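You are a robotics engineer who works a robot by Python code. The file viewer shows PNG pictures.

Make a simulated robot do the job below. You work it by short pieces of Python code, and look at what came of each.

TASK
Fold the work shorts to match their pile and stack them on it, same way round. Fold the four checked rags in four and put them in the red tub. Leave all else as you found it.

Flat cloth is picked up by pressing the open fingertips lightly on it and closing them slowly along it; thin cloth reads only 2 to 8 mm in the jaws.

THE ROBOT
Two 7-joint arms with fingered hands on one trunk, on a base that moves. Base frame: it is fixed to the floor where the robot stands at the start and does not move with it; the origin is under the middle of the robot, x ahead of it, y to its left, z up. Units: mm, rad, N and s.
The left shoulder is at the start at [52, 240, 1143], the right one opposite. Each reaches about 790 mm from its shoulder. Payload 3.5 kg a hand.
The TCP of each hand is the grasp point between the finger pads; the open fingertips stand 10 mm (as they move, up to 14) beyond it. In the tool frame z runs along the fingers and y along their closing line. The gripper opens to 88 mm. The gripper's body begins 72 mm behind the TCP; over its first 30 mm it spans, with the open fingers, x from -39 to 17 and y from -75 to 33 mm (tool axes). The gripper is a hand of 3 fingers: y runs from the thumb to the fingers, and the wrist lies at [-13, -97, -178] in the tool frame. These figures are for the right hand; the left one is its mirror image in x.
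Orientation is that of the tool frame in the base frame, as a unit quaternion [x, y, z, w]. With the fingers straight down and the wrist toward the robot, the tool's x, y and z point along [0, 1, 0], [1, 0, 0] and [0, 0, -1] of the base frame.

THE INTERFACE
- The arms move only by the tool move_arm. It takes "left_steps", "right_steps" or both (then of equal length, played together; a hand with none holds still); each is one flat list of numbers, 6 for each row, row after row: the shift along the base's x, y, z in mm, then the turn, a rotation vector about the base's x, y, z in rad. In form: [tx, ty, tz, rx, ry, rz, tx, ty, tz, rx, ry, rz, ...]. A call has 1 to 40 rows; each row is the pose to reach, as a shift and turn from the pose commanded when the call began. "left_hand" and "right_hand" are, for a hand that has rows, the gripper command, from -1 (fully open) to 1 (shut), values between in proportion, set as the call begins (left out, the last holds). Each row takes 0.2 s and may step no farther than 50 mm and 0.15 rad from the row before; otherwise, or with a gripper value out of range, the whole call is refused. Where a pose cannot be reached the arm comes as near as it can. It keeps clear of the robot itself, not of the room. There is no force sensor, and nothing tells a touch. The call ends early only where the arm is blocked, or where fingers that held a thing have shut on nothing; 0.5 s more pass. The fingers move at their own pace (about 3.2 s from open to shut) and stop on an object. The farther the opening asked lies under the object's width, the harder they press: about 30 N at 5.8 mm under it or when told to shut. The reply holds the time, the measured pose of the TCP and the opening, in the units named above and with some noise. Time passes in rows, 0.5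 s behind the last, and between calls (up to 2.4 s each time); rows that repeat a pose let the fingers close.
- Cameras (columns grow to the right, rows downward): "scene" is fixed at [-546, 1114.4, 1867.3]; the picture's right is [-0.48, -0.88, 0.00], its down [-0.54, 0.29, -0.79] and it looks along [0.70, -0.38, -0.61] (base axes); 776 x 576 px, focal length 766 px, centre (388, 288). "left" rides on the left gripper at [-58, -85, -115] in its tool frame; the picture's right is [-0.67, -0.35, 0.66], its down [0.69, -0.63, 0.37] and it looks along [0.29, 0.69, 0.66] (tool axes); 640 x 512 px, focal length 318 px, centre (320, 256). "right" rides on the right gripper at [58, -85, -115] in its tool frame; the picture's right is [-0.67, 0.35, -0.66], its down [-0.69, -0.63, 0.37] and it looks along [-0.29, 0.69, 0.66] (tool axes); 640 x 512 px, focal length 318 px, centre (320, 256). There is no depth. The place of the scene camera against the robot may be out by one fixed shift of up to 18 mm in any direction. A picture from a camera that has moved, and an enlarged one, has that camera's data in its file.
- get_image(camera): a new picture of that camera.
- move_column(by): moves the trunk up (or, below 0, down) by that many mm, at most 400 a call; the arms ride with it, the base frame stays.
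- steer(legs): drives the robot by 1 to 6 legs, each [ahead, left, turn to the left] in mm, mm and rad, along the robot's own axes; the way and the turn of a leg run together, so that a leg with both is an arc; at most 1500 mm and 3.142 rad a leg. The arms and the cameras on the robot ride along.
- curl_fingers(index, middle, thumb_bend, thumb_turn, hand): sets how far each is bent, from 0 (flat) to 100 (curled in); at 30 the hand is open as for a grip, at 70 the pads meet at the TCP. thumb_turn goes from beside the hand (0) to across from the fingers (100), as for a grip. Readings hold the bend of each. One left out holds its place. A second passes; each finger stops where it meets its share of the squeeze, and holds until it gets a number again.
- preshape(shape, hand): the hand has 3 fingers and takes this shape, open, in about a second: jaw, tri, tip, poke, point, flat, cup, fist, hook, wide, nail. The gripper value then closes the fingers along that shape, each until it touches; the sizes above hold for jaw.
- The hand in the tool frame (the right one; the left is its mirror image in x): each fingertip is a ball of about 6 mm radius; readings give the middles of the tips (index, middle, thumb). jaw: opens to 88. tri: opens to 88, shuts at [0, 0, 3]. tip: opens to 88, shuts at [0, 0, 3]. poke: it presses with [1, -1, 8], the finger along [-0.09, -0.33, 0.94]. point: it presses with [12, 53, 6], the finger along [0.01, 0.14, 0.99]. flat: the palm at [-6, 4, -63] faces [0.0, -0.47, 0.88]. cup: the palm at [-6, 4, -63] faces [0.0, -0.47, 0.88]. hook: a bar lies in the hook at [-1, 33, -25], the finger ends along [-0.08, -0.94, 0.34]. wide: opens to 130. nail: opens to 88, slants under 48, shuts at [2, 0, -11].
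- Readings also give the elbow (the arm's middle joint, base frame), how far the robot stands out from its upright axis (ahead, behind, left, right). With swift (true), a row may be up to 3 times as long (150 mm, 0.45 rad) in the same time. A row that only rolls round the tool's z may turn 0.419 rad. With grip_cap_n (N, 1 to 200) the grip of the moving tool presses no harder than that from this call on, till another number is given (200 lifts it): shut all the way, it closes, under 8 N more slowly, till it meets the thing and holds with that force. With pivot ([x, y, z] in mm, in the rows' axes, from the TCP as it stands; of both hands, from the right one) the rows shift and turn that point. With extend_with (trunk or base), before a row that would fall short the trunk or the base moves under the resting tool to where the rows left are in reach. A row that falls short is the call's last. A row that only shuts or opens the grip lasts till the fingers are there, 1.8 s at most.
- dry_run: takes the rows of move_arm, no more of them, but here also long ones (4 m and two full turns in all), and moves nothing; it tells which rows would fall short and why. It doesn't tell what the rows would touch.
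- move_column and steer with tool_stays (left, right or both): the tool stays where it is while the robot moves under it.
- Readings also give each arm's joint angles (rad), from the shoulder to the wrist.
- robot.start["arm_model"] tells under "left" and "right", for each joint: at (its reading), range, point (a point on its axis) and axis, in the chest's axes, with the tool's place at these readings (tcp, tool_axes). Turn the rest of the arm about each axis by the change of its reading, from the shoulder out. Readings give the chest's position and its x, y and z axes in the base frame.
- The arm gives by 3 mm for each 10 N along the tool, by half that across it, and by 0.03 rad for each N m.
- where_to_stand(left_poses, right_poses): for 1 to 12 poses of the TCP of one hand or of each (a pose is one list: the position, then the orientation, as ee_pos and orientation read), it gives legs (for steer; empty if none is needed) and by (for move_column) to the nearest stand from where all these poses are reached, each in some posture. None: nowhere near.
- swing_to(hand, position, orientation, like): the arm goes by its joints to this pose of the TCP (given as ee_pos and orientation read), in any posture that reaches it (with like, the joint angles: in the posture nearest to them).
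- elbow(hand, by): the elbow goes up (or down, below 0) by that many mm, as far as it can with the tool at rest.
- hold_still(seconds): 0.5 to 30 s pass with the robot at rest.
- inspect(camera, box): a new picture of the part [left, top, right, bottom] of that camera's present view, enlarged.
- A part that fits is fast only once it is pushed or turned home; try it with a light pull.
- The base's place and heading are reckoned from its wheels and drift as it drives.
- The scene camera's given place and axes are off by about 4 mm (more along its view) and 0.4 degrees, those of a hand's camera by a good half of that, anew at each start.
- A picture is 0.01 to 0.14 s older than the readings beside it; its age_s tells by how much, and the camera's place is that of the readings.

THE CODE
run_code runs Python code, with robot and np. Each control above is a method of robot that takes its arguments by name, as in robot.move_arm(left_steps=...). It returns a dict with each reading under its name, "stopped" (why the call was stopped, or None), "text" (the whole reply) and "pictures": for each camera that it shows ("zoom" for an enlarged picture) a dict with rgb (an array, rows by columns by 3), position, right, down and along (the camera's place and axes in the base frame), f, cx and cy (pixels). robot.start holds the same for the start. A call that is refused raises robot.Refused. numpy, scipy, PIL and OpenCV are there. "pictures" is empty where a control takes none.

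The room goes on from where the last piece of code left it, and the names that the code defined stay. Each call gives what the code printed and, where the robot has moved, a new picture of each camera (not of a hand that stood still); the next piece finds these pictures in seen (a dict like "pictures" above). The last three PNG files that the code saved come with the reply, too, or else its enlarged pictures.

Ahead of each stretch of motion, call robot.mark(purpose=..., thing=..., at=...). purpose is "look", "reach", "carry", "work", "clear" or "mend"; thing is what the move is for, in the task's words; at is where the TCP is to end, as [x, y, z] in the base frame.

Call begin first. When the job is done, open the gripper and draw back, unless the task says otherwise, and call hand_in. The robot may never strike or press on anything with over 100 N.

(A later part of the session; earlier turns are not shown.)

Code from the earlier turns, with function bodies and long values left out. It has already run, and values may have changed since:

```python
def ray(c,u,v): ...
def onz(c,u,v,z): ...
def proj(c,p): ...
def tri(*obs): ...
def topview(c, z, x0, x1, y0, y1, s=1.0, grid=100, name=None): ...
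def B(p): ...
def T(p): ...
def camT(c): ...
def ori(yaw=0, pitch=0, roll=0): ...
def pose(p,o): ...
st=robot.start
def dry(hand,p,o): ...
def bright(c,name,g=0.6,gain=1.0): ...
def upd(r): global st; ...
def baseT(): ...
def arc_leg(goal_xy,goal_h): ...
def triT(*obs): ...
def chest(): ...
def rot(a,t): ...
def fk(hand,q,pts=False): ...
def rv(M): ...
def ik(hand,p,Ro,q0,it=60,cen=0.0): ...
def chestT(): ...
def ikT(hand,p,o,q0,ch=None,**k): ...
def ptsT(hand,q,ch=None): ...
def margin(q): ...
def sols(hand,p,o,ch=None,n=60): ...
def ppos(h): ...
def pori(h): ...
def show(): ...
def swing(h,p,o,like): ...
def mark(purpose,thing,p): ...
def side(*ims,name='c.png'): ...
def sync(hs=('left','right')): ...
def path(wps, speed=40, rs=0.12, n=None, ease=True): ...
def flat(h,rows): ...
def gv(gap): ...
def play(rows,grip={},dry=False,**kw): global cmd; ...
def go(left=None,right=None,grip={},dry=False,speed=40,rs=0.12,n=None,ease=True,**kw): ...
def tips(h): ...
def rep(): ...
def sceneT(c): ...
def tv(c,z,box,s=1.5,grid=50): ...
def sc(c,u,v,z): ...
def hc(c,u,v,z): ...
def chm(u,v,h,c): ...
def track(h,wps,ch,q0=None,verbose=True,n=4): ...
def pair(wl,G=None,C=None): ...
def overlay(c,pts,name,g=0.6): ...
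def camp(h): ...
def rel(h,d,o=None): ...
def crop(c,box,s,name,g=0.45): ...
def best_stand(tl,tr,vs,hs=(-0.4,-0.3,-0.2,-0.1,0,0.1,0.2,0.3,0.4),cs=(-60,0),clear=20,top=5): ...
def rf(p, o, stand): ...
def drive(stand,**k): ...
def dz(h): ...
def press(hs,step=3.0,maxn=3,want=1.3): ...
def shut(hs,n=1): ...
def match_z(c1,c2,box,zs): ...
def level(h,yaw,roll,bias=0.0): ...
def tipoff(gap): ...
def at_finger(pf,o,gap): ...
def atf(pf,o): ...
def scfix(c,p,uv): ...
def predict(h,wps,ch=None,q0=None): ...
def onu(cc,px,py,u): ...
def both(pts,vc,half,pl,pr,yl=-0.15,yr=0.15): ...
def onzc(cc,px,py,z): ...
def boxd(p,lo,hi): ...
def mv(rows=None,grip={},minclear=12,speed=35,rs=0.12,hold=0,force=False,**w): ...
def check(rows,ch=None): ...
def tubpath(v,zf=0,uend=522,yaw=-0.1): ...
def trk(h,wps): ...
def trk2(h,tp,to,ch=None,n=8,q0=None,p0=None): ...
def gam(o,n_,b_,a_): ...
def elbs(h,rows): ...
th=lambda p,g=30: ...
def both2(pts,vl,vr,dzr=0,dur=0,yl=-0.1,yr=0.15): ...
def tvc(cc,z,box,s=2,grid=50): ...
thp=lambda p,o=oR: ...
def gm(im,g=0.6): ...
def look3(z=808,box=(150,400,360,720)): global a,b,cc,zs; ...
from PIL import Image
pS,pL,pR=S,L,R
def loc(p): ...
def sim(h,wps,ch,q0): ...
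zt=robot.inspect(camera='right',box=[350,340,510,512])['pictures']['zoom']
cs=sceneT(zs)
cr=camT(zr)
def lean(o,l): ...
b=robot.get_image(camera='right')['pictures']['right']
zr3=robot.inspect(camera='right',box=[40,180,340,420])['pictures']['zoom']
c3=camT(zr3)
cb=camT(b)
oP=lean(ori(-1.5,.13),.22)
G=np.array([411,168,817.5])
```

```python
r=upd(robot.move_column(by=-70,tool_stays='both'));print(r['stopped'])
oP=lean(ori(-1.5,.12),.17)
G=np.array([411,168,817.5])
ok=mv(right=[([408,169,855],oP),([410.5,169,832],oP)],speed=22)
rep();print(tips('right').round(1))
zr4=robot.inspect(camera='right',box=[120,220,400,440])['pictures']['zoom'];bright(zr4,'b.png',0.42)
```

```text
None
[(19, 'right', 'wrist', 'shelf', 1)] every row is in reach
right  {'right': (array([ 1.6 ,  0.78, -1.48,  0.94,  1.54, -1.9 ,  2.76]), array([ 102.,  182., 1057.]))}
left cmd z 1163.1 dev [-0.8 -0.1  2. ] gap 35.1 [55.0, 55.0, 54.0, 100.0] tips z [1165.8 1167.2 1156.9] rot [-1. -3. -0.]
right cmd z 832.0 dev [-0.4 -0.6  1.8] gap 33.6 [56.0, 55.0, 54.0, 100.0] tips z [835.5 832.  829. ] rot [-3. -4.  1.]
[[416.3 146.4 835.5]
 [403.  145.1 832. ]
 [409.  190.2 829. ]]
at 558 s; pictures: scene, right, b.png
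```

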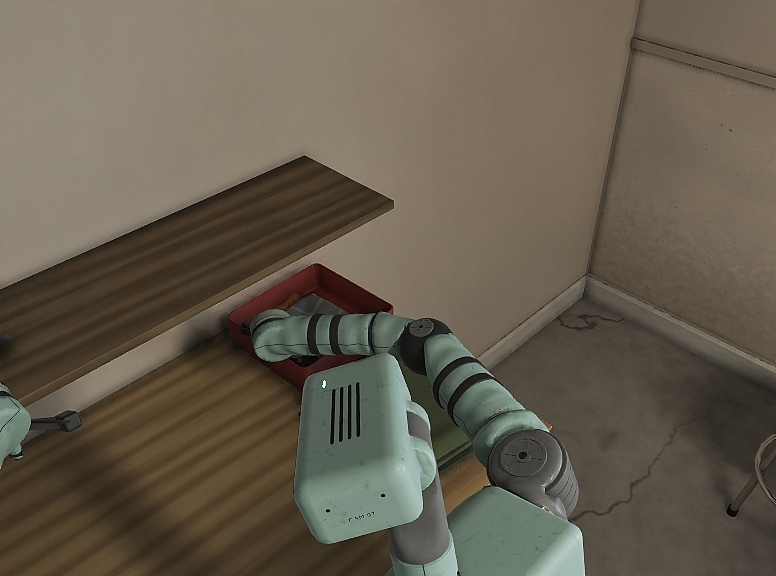

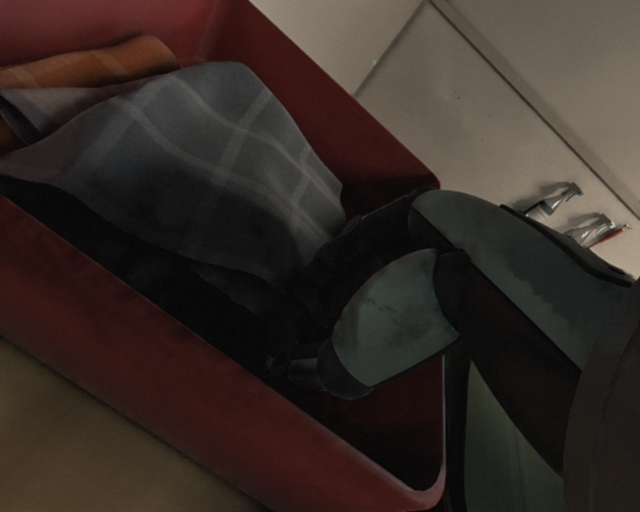

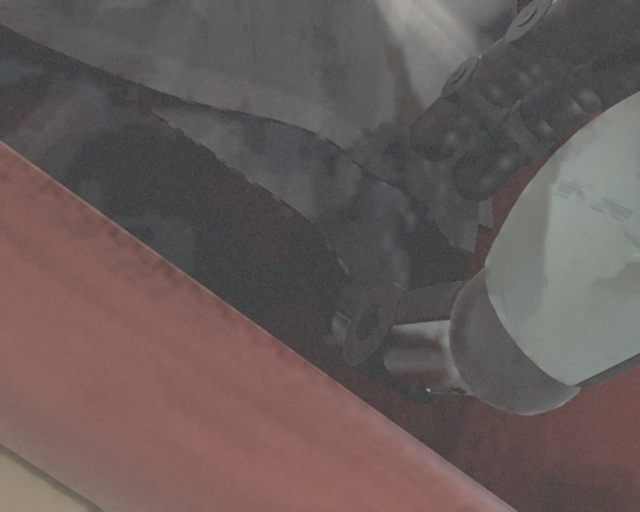

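```python
def avg(cam,box,n=6):
    ps=[robot.inspect(camera=cam,box=box)['pictures']['zoom'] for _ in range(n)]
    c=dict(ps[0]);c['rgb']=np.mean([p['rgb'].astype(float) for p in ps],0);return c
zr4=avg('right',[170,230,390,405])
im=zr4['rgb'];Image.fromarray((255*np.clip(im/45.,0,1)**0.7).astype('u1')).save('b.png')
c4=camT(zr4)
```

```text
at 558 s; pictures: b.png
```

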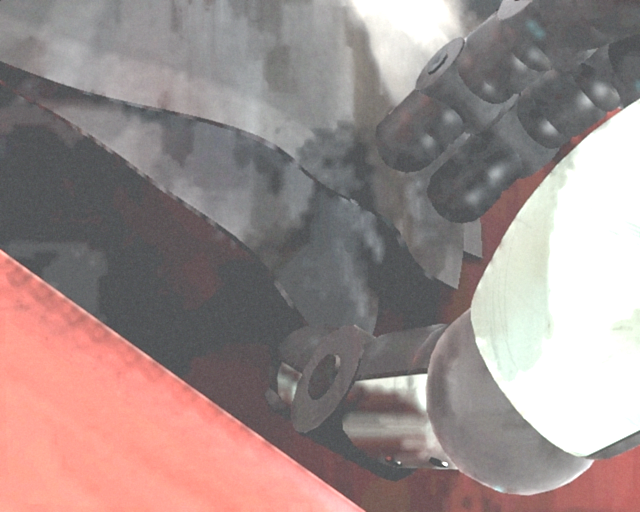

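```python
print(onz(c4,459,290,812).round(0),onz(c4,482,258,808).round(0))
G=np.array([411,167.5,816.5])
ok=mv(right=[(G,oP)],grip={'right':gv(39)},speed=10,minclear=10)
shut(['right'],n=1)
rep();print(np.array(st['right_fingertips']))
ok=mv(right=[([414,171,850],oP)],speed=14,minclear=10)
print(np.array(st['right_fingertips']))
zr4=avg('right',[0,60,440,420]);im=zr4['rgb'];Image.fromarray((255*np.clip(im/70.,0,1)**0.6).astype('u1')).save('b.png')
```

```text
[389. 147. 812.] [385. 132. 808.]
left cmd z 1163.1 dev [-0.5  0.   1.6] gap 35.1 [55.0, 55.0, 54.0, 100.0] tips z [1165.4 1166.8 1156.6] rot [0. 0. 0.]
right cmd z 816.5 dev [-0.3 -0.1  1. ] gap 0.0 [70.0, 72.0, 70.0, 100.0] tips z [815.6 811.9 813.1] rot [-3. -4.  1.]
[[ 6.2  2.2  3.3]
 [-8.9 -1.1  4. ]
 [ 0.3 -6.6  3.7]]
[[ 6.6  1.   3. ]
 [-9.   0.6  2.9]
 [-1.3  0.7  0.5]]
at 563 s; pictures: scene, right, b.png
```

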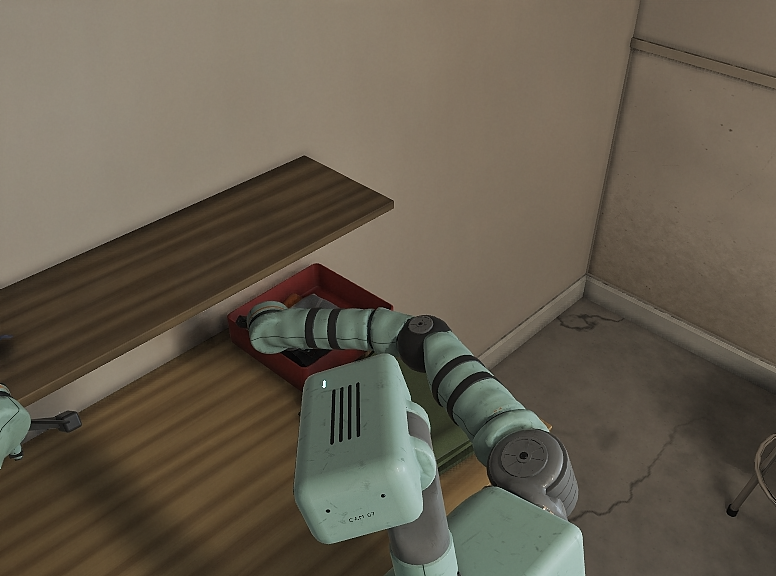

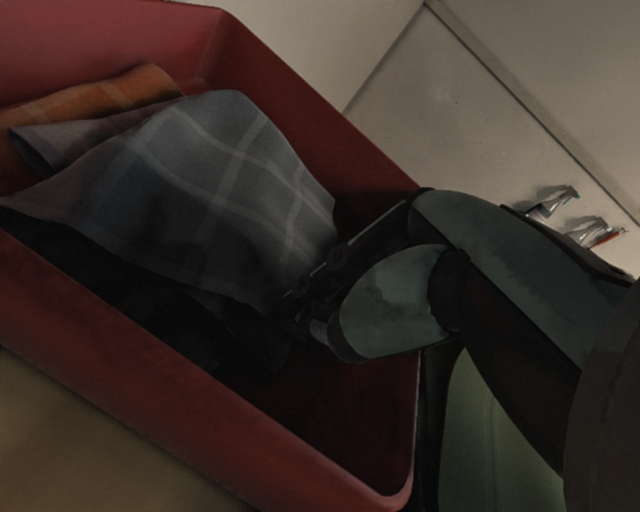

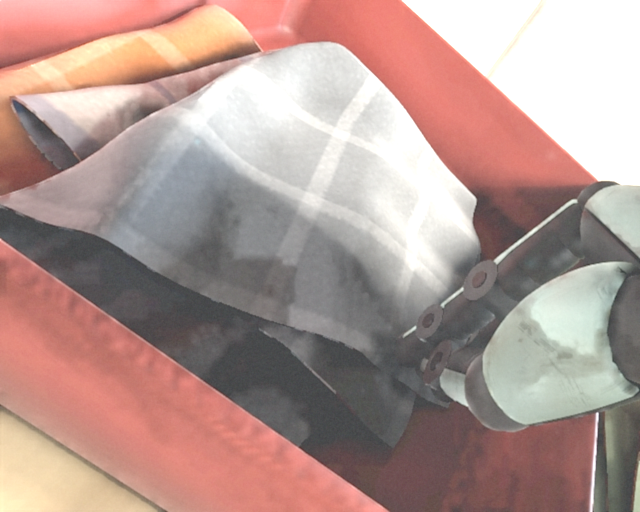

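```python
c4=camT(zr4)
print('mid corner',onz(c4,395,447,812).round(0),'top corner',onz(c4,450,405,815).round(0),onz(c4,450,405,825).round(0))
for p in [(100,237),(200,295),(270,322),(330,340),(380,366)]:print('top edge',onz(c4,*p,830).round(0))
print('closed end',onz(c4,476,200,843).round(0))
zr5=avg('right',[150,240,370,416]);im=zr5['rgb'];Image.fromarray((255*np.clip(im/35.,0,1)**0.7).astype('u1')).save('b.png')
zs=robot.inspect(camera='scene',box=[225,275,385,395])['pictures']['zoom'];bright(zs,'c.png',0.5)
```

```text
mid corner [402. 181. 812.] top corner [390. 152. 815.] [394. 160. 825.]
top edge [516. 196. 830.]
top edge [486. 192. 830.]
top edge [465. 184. 830.]
top edge [446. 175. 830.]
top edge [426. 170. 830.]
closed end [434.  53. 843.]
at 563 s; pictures: b.png, c.png
```

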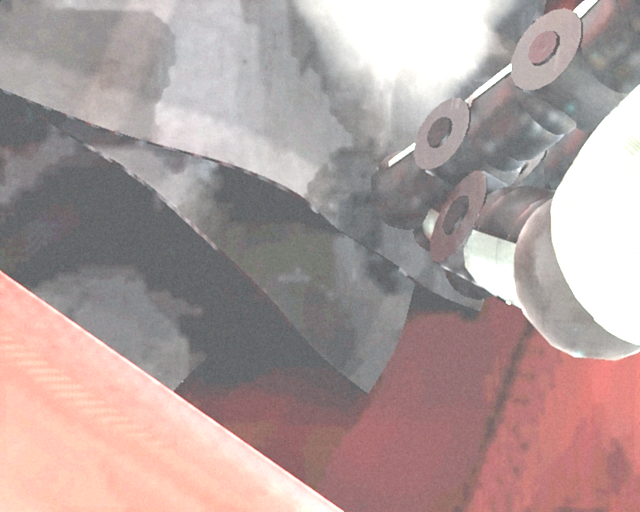

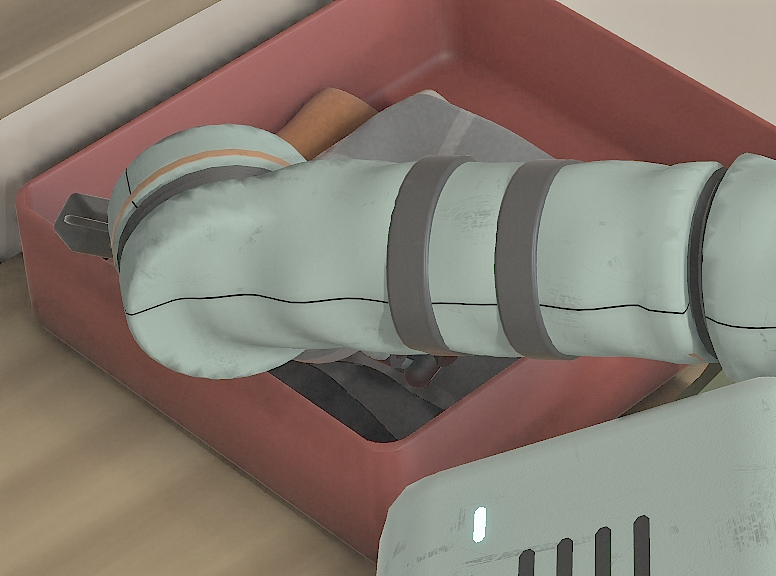

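```python
c0=sceneT(pS);c0['position']=c0['position']+[0,-10,6]
for p in [(347,327),(330,343),(318,354),(305,361),(313,294),(262,323)]:print(p,onz(c0,*p,818).round(0),onz(c0,*p,828).round(0))
zt_=camT(zt)
for p in [(345,505),(300,455),(260,410),(218,362),(395,265),(252,105)]:print(p,onz(zt_,*p,818).round(0),onz(zt_,*p,828).round(0))
gm(tvc(zt_,822,(350,630,-30,270),2.2),0.8).save('a.png')
```

```text
(347, 327) [446.  47. 818.] [437.  55. 828.]
(330, 343) [433. 107. 818.] [424. 114. 828.]
(318, 354) [425. 146. 818.] [416. 153. 828.]
(305, 361) [427. 178. 818.] [419. 185. 828.]
(313, 294) [583.  25. 818.] [573.  33. 828.]
(262, 323) [583. 167. 818.] [573. 174. 828.]
(345, 505) [410.  51. 818.] [402.  66. 828.]
(300, 455) [412.  92. 818.] [404. 106. 828.]
(260, 410) [414. 127. 818.] [406. 140. 828.]
(218, 362) [416. 164. 818.] [408. 176. 828.]
(395, 265) [574.   2. 818.] [561.  19. 828.]
(252, 105) [573. 165. 818.] [560. 177. 828.]
at 563 s; pictures: a.png
```

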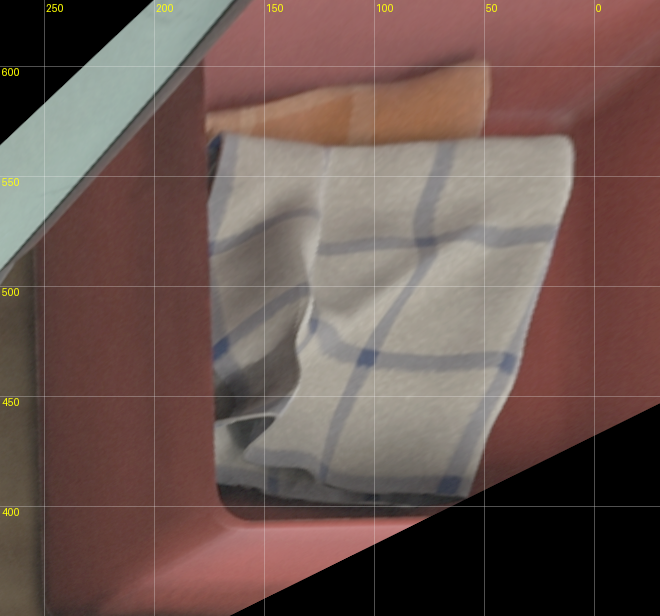

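```python
oP=ori(-0.65,.25)
G=np.array([440,121,842])
mark('mend','grey checked rag',G)
ok=mv(right=[([420,158,872],lean(ori(-1.2,.15),.15)),([436,124,872],ori(-0.68,.27))],grip={'right':gv(33)},speed=22,minclear=10)
rep()
b=avg('right',[60,100,420,420],3);im=b['rgb'];Image.fromarray((255*np.clip(im/110.,0,1)**0.6).astype('u1')).save('b.png')
```

```text
[(28, 'right', 'wrist', 'shelf', 1)] every row is in reach
right  {'right': (array([ 1.57,  1.1 , -1.47,  1.25,  1.1 , -1.29,  1.88]), array([  58.,  102., 1083.]))}
left cmd z 1163.1 dev [-0.5 -0.4  1.6] gap 35.1 [55.0, 55.0, 54.0, 100.0] tips z [1165.4 1166.8 1156.6] rot [0. 0. 0.]
right cmd z 872.0 dev [-0.5 -1.4  1.6] gap 33.3 [55.0, 55.0, 55.0, 100.0] tips z [877.1 876.8 864.5] rot [ 4. -1.  3.]
at 565 s; pictures: scene, right, b.png
```

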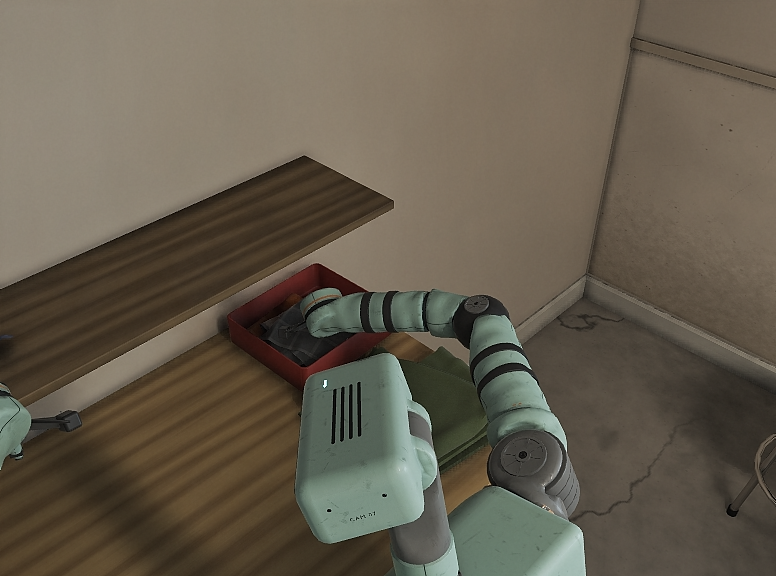

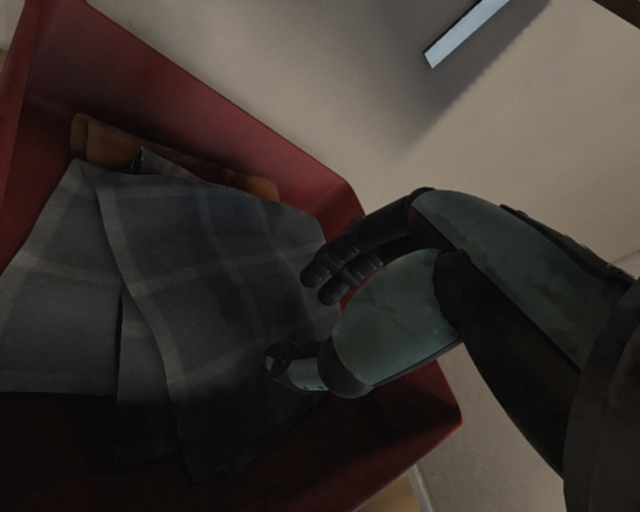

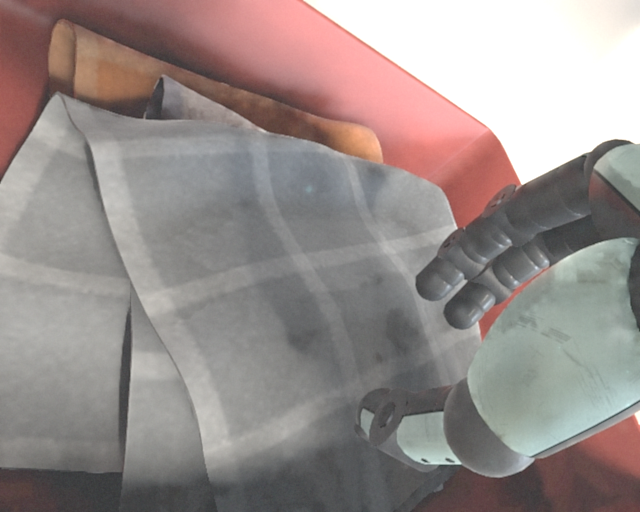

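```python
ps=[robot.get_image(camera='right')['pictures']['right'] for _ in range(6)]
b=dict(ps[0]);b['rgb']=(255*np.clip(np.mean([p['rgb'].astype(float) for p in ps],0)/80.,0,1)**0.8).astype('u1')
Image.fromarray(b['rgb']).save('b.png')
tv(b,818,(360,590,10,260),3).save('a.png')
print(camT(b)['position'])
```

```text
[383.85 239.12 961.6 ]
at 565 s; pictures: b.png, a.png
```

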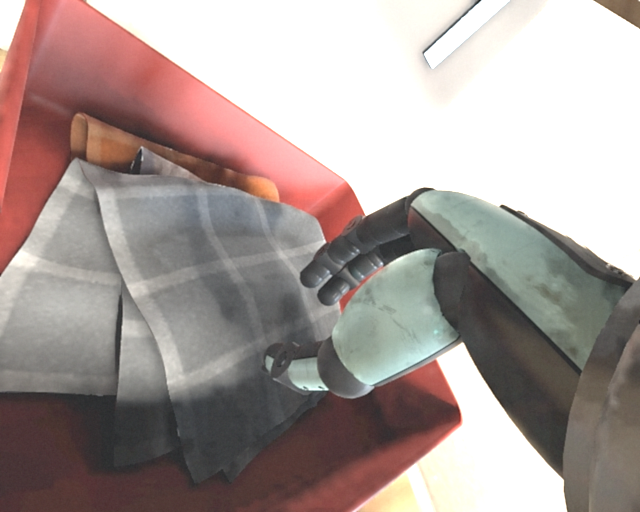

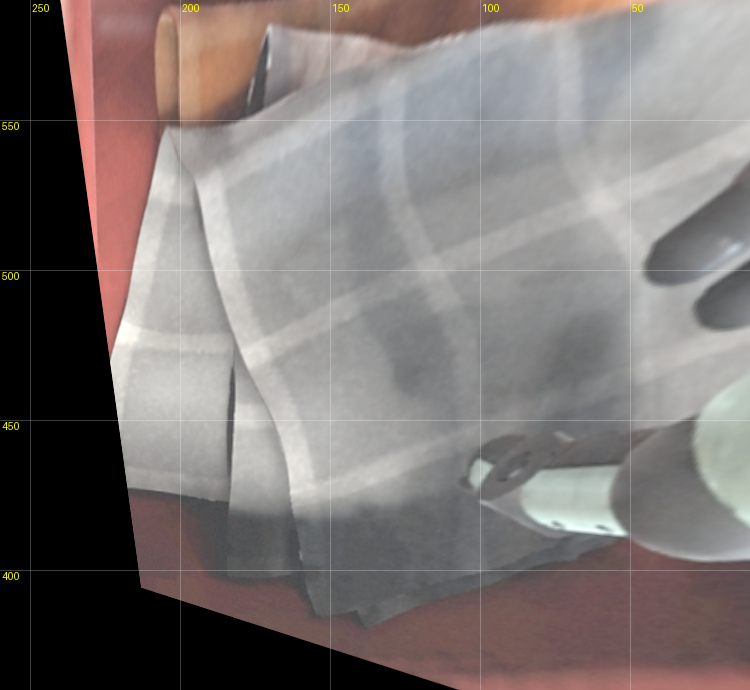

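```python
G=np.array([438,122,838.5])
ok=mv(right=[(G,oP)],speed=14,minclear=10)
shut(['right'],n=1)
rep();print(np.array(st['right_fingertips']))
ok=mv(right=[([434,124,885],ori(-0.65,.28))],speed=16,minclear=10)
print(np.array(st['right_fingertips']))
def view(cam,name='b.png',top=80.,n=3):
    ps=[robot.get_image(camera=cam)['pictures'][cam] for _ in range(n)]
    b=dict(ps[0]);b['rgb']=(255*np.clip(np.mean([p['rgb'].astype(float) for p in ps],0)/top,0,1)**0.8).astype('u1')
    Image.fromarray(b['rgb']).save(name);return b
b=view('right')
```

```text
left cmd z 1163.1 dev [-0.5 -0.4  1.7] gap 35.1 [55.0, 55.0, 54.0, 100.0] tips z [1165.5 1166.9 1156.7] rot [0. 0. 0.]
right cmd z 838.5 dev [-0.8 -0.9  1.3] gap 0.0 [68.0, 71.0, 32.0, 100.0] tips z [837.1 835.7 834.7] rot [ 7. -3. -2.]
[[  4.8   4.1   3.9]
 [-10.2  -0.3   4.1]
 [ -0.3  -4.3   4.2]]
[[ 6.6  1.8  2.7]
 [-9.3 -1.3  2.2]
 [-0.9  2.4 -0.1]]
at 571 s; pictures: scene, right, b.png
```

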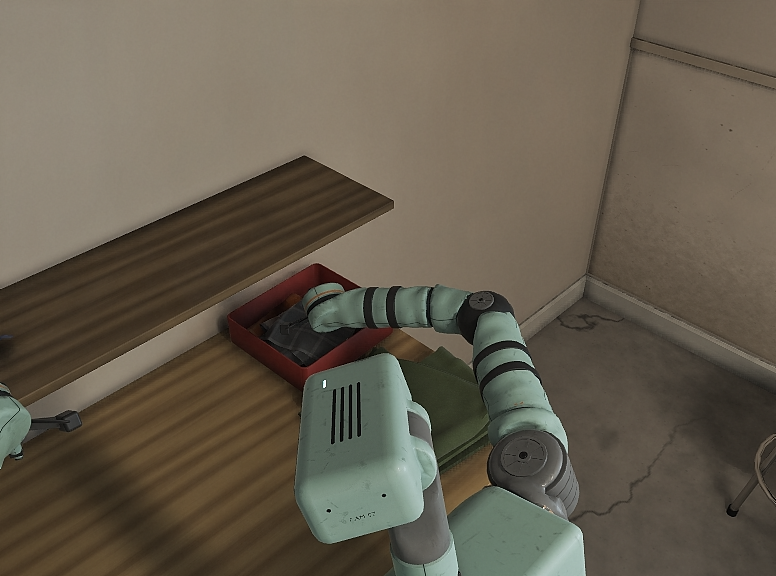

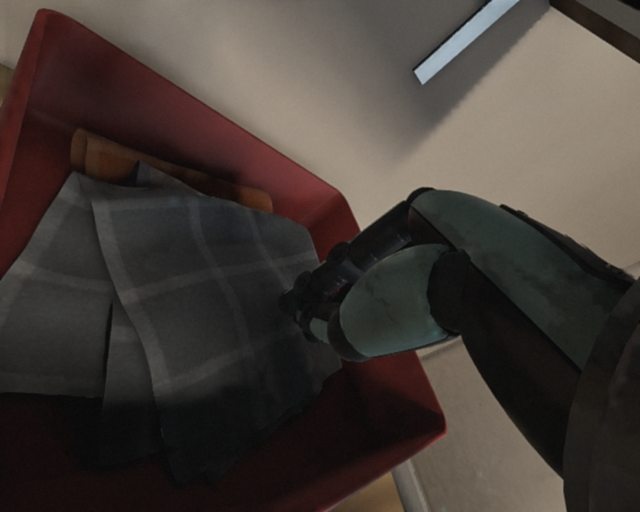

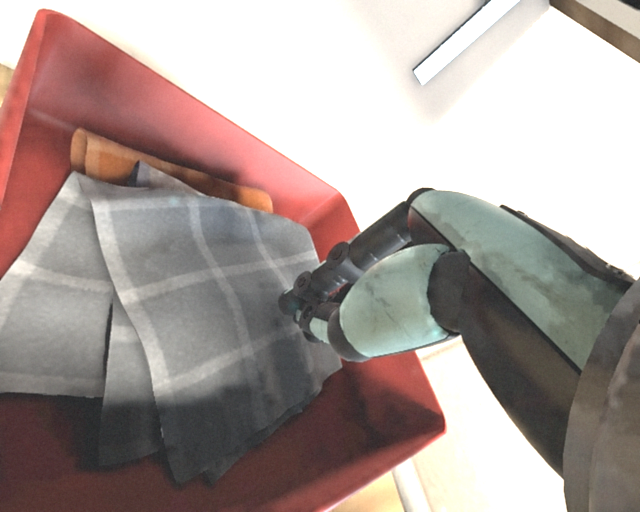

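```python
oP=ori(-0.65,.1)
G=np.array([448,106,826])
ok=mv(right=[([445,110,868],ori(-0.65,.15))],grip={'right':gv(36)},speed=8,minclear=10,hold=3)
ok=mv(right=[(G,oP)],speed=14,minclear=10)
rep()
b=view('right',name='a.png',top=60)
shut(['right'],n=1)
rep();print(np.array(st['right_fingertips']))
b=view('right',top=60)
```

```text
[(24, 'right', 'wrist', 'shelf', 7)] every row is in reach
right  {'right': (array([ 1.58,  1.06, -1.45,  1.07,  1.28, -1.18,  1.61]), array([  65.,  111., 1082.]))}
[(27, 'right', 'wrist', 'shelf', 0)] every row is in reach
right  {'right': (array([ 1.52,  0.99, -1.44,  0.93,  1.29, -1.1 ,  1.52]), array([  73.,  124., 1059.]))}
left cmd z 1163.1 dev [-0.8 -0.2  1.8] gap 35.1 [55.0, 55.0, 54.0, 100.0] tips z [1165.6 1167.  1156.7] rot [-1. -3. -0.]
right cmd z 826.0 dev [-0.5 -0.5  2.1] gap 36.3 [53.0, 54.0, 53.0, 100.0] tips z [826.2 828.1 823.7] rot [ 5.  0. -2.]
left cmd z 1163.1 dev [-0.7 -0.3  1.7] gap 35.1 [55.0, 55.0, 54.0, 100.0] tips z [1165.5 1166.9 1156.7] rot [0. 0. 0.]
right cmd z 826.0 dev [-0.3 -0.6  1.5] gap 0.0 [70.0, 71.0, 70.0, 100.0] tips z [823.9 823.5 822.7] rot [ 5.  0. -2.]
[[ 5.   1.3  3.8]
 [-9.9  2.2  4.2]
 [-0.4 -7.1  4.1]]
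at 577 s; pictures: scene, right, a.png, b.png
```

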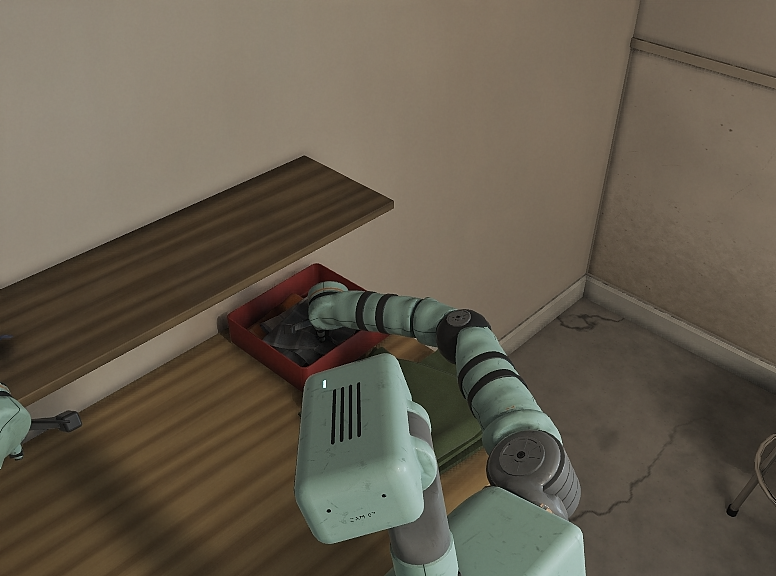

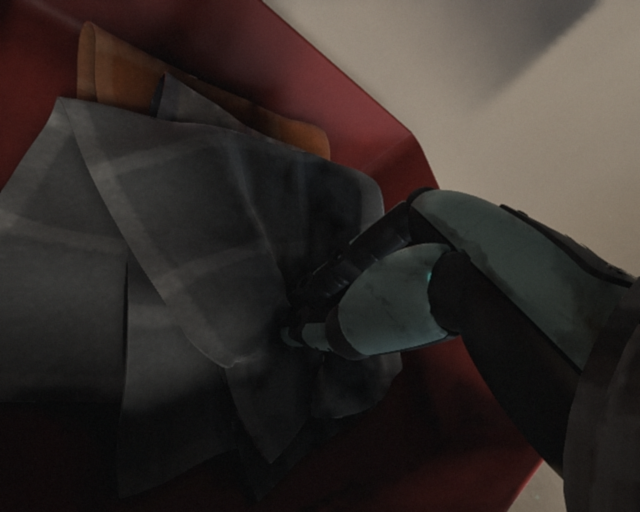

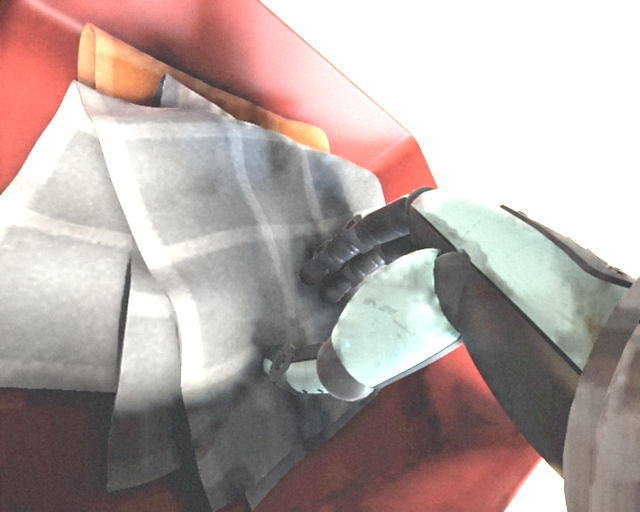

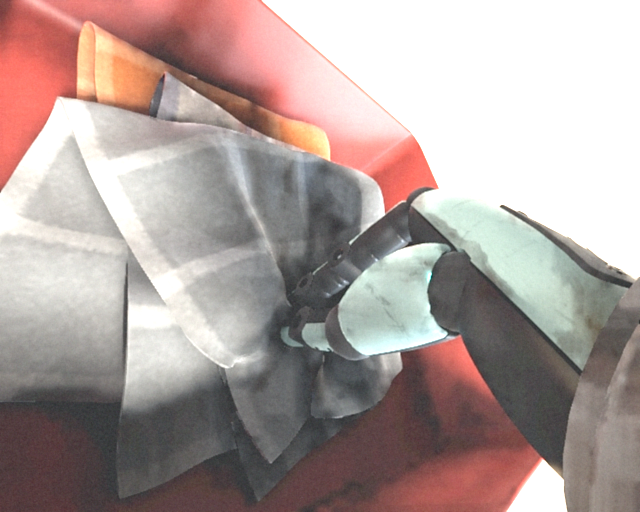

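```python
ok=mv(right=[([440,112,880],ori(-0.65,.25)),([400,135,945],ori(-0.6,.38))],speed=18,minclear=10)
rep();print(np.array(st['right_fingertips']))
b=view('right',top=90)
zs=robot.inspect(camera='scene',box=[215,250,405,400])['pictures']['zoom'];bright(zs,'c.png',0.55)
```

```text
left cmd z 1163.1 dev [-0.6 -0.3  1.7] gap 35.1 [55.0, 55.0, 54.0, 100.0] tips z [1165.5 1166.9 1156.7] rot [0. 0. 0.]
right cmd z 945.0 dev [-1.5 -0.6  1.3] gap 0.0 [70.0, 71.0, 70.0, 100.0] tips z [943.8 943.2 939.9] rot [ 2. -3.  5.]
[[ 6.   0.9  3.1]
 [-8.4  2.   4.1]
 [-0.4 -7.1  4.1]]
at 580 s; pictures: scene, right, b.png, c.png
```

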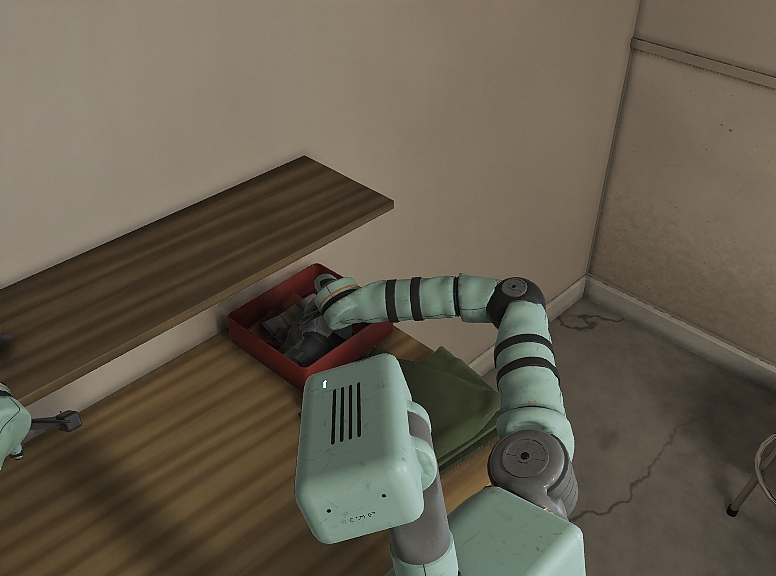

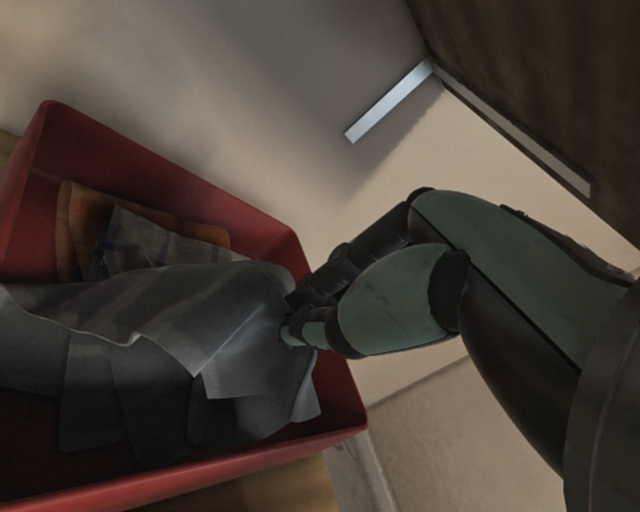

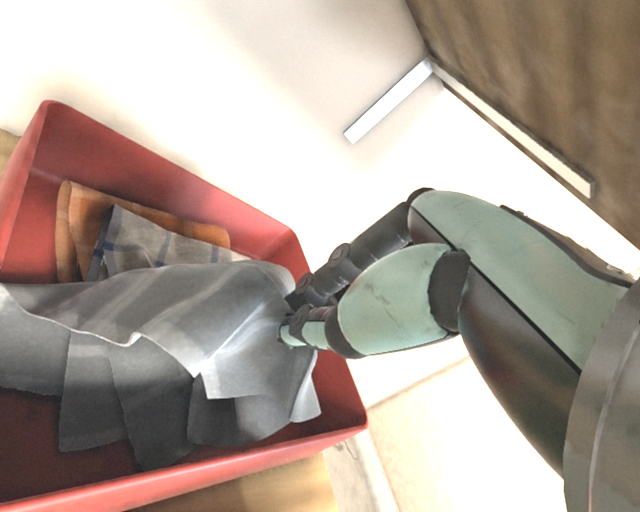

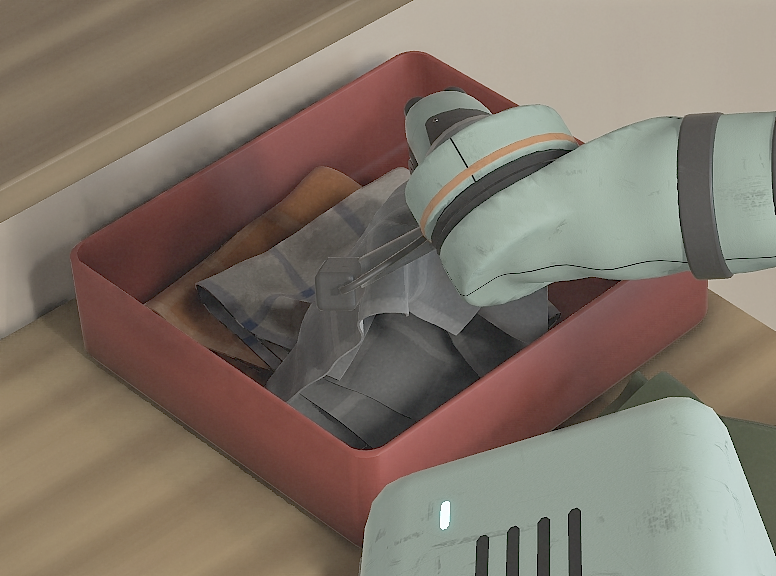

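```python
ok=mv(right=[([345,145,1005],ori(-0.55,.4)),([318,155,1075],ori(-0.5,.35)),([315,160,1130],ori(-0.5,.35))],speed=26,minclear=10)
if ok:
    r=upd(robot.move_column(by=70,tool_stays='left'));print(r['stopped']);sync(['right'])
    print(ppos('right'),ppos('left'),st['chest position'])
rep()
zs=robot.inspect(camera='scene',box=[215,220,405,400])['pictures']['zoom'];bright(zs,'c.png',0.55)
```

```text
[(18, 'right', 'knuckle', 'shelf', 4)] every row is in reach
right  {'right': (array([ 1.97,  1.53, -1.29,  1.83,  1.57, -1.75,  1.77]), array([ -39.,   45., 1191.]))}
None
[ 316.05  159.2  1200.  ] [ 281.35  740.19 1163.4 ] [-245.7, 818.1, 1148.2]
left cmd z 1163.1 dev [ 0.5 -0.9  0.3] gap 35.1 [55.0, 55.0, 54.0, 100.0] tips z [1164.  1165.3 1155.4] rot [-7.  8. -1.]
right cmd z 1200.0 dev [0. 0. 0.] gap 0.0 [70.0, 71.0, 70.0, 100.0] tips z [1197.4 1196.8 1193.7] rot [0. 0. 0.]
at 586 s; pictures: scene, right, c.png
```

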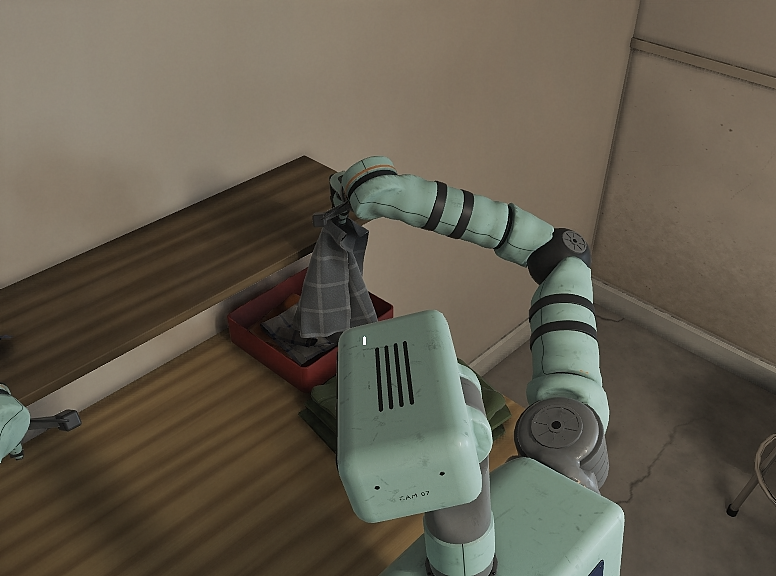

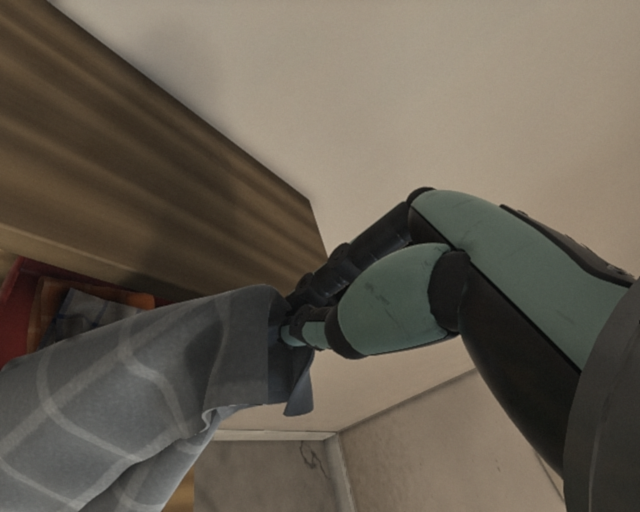

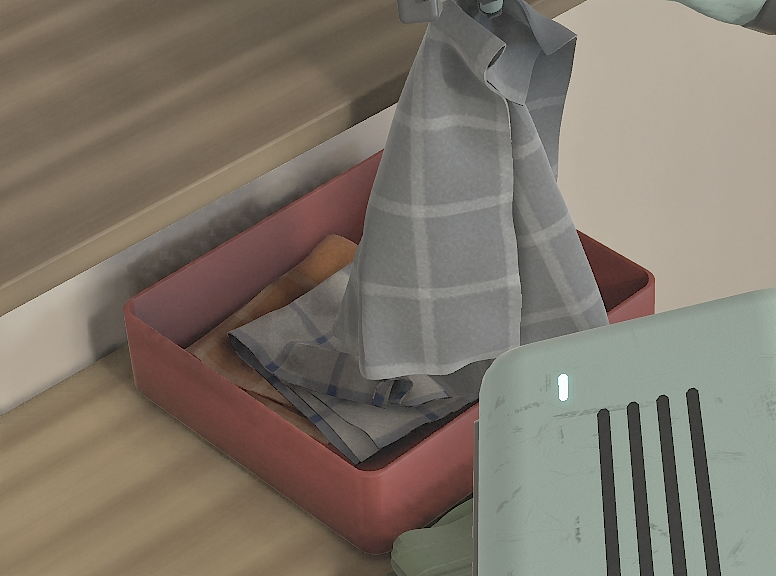

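```python
mark('mend','grey checked rag',[272,470,1290])
ok=mv(right=[([300,290,1265],ori(-0.55,.3)),([272,470,1290],ori(-0.6,.2))],left=[([235,715,1150],ori(-.2,.25,-.2)),([175,650,1135],ori(-.1,.3,-.5))],speed=34)
rep()
zs=robot.inspect(camera='scene',box=[60,250,340,520])['pictures']['zoom'];bright(zs,'c.png',0.55)
a=robot.get_image(camera='left')['pictures']['left'];bright(a,'a.png',0.6)
```

```text
left cmd z 1135.0 dev [-1.   0.4  2. ] gap 35.1 [55.0, 55.0, 54.0, 100.0] tips z [1142.8 1137.5 1126.9] rot [-8.  4. -3.]
right cmd z 1290.0 dev [-1.8  0.5  1. ] gap 0.0 [70.0, 71.0, 70.0, 100.0] tips z [1288.2 1287.3 1285.6] rot [ 4. -3.  8.]
at 592 s; pictures: scene, right, left, c.png, a.png
```

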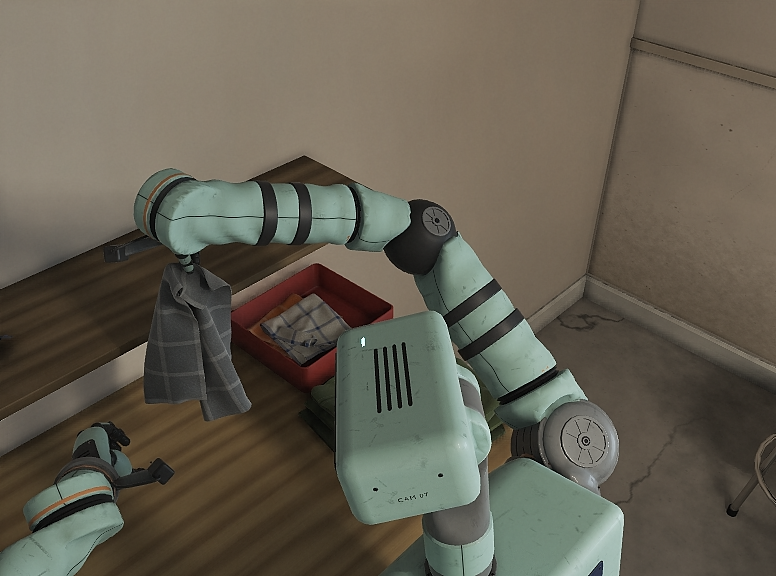

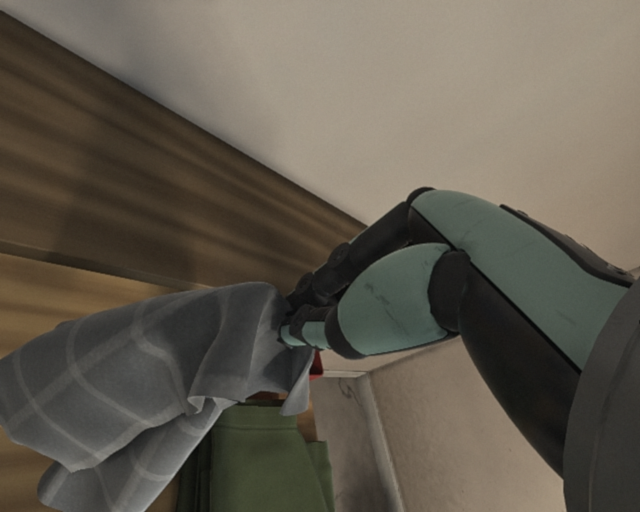

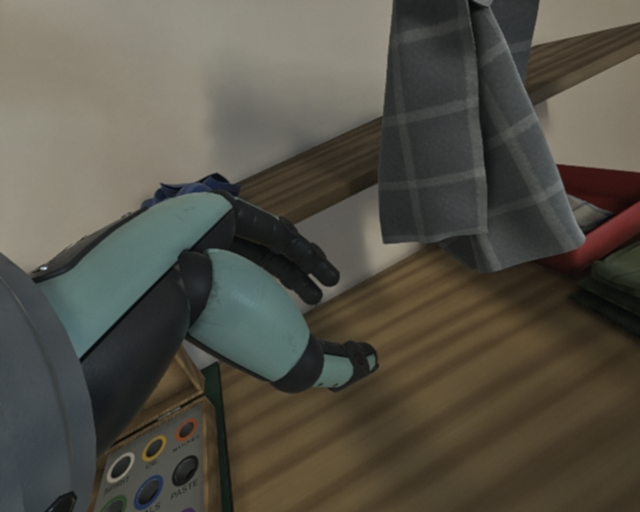

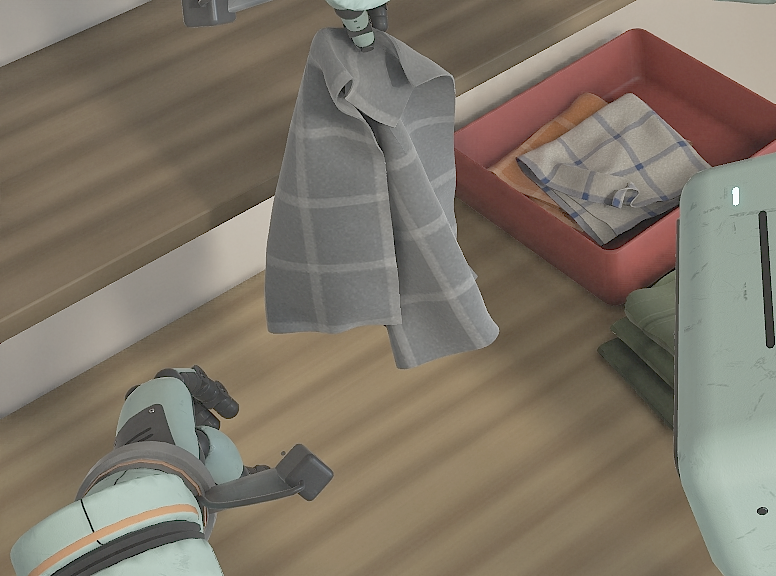

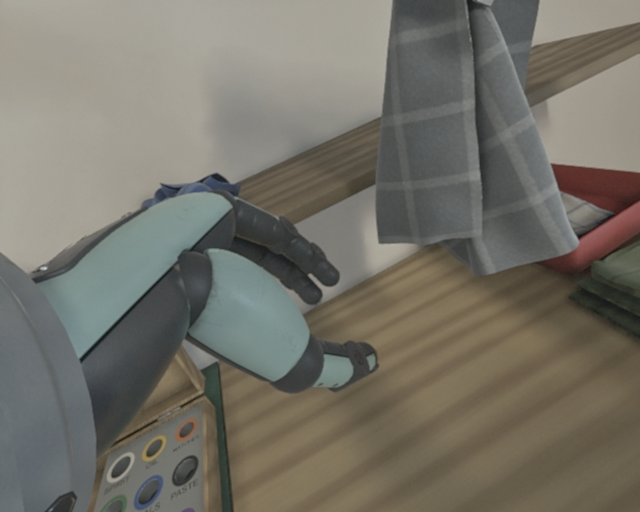

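```python
zs=robot.inspect(camera='scene',box=[130,330,270,435])['pictures']['zoom'];bright(zs,'c.png',0.55)
zl=robot.inspect(camera='left',box=[360,100,600,292])['pictures']['zoom'];bright(zl,'a.png',0.6)
zw=robot.inspect(camera='scene',box=[245,280,365,370])['pictures']['zoom'];bright(zw,'b.png',0.6)
```

```text
at 594 s; pictures: c.png, a.png, b.png
```

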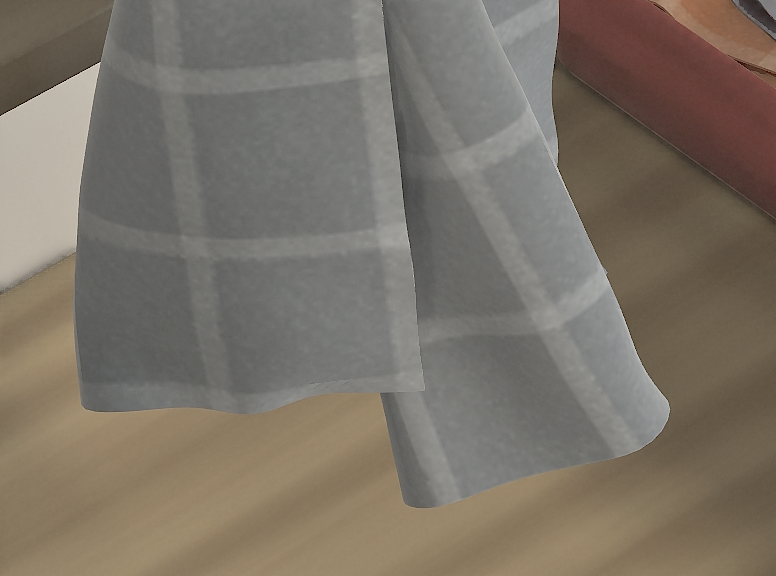

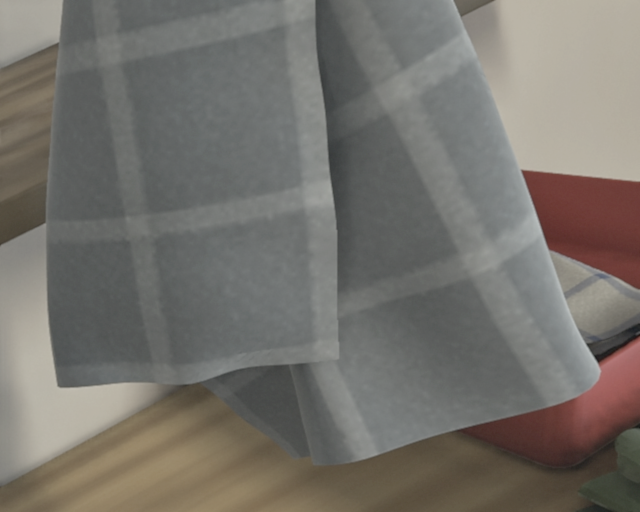

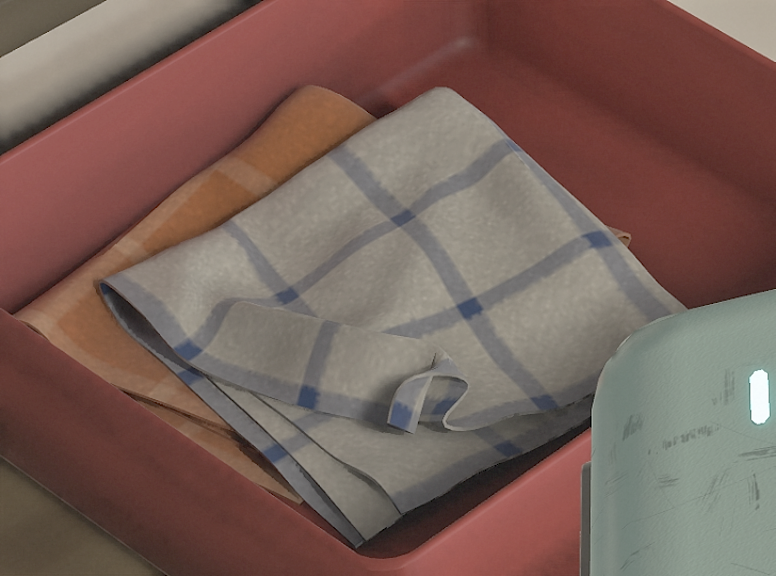

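```python
cs=sceneT(zs);cs['position']=cs['position']+[0,-10,6];cl=camT(zl)
P={}
for n,a_,b_ in [('corner',(424,390),(339,359)),('e1',(388,241),(317,197)),('x',(195,246),(141,225)),('b1',(218,402),(164,376)),('e2',(372,66),(300,10)),('x2',(176,80),(110,52)),('flute x',(548,322),(478,258)),('flute b',(625,452),(560,400)),('flute l',(440,503),(362,457))]:
    P[n],e=tri((cs,*a_),(cl,*b_));print(n,P[n],e)
n_=np.cross(P['e1']-P['corner'],P['b1']-P['corner']);print(n_/np.linalg.norm(n_))
o=ori(1.42,.45,-1.32);print(o.as_matrix().round(2))
```

```text
corner [ 235.   499.9 1079.7] [1.0, 1.0]
e1 [ 236.   500.9 1132.8] [0.8, 0.8]
x [ 264.1  538.1 1136.8] [0.3, 0.3]
b1 [ 260.1  543.8 1088.2] [0.4, 0.4]
e2 [ 246.2  490.7 1178.8] [0.7, 0.7]
x2 [ 270.4  531.1 1184. ] [1.4, 1.4]
flute x [ 208.5  476.3 1107.8] [2.0, 2.0]
flute b [ 192.6  468.6 1065. ] [0.8, 0.8]
flute l [ 221.1  508.5 1054.2] [0.8, 0.8]
[-0.87  0.5   0.01]
[[-0.18  0.14  0.97]
 [ 0.45  0.89 -0.04]
 [-0.87  0.43 -0.22]]
at 594 s; pictures: none, as the robot has not moved
```

```python
zs=robot.inspect(camera='scene',box=[145,250,245,325])['pictures']['zoom'];bright(zs,'c.png',0.55)
zr=robot.inspect(camera='right',box=[150,270,350,440])['pictures']['zoom'];bright(zr,'b.png',0.6)
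b=robot.get_image(camera='right')['pictures']['right'];bright(b,'a.png',0.6)
```

```text
at 594 s; pictures: c.png, b.png, a.png
```

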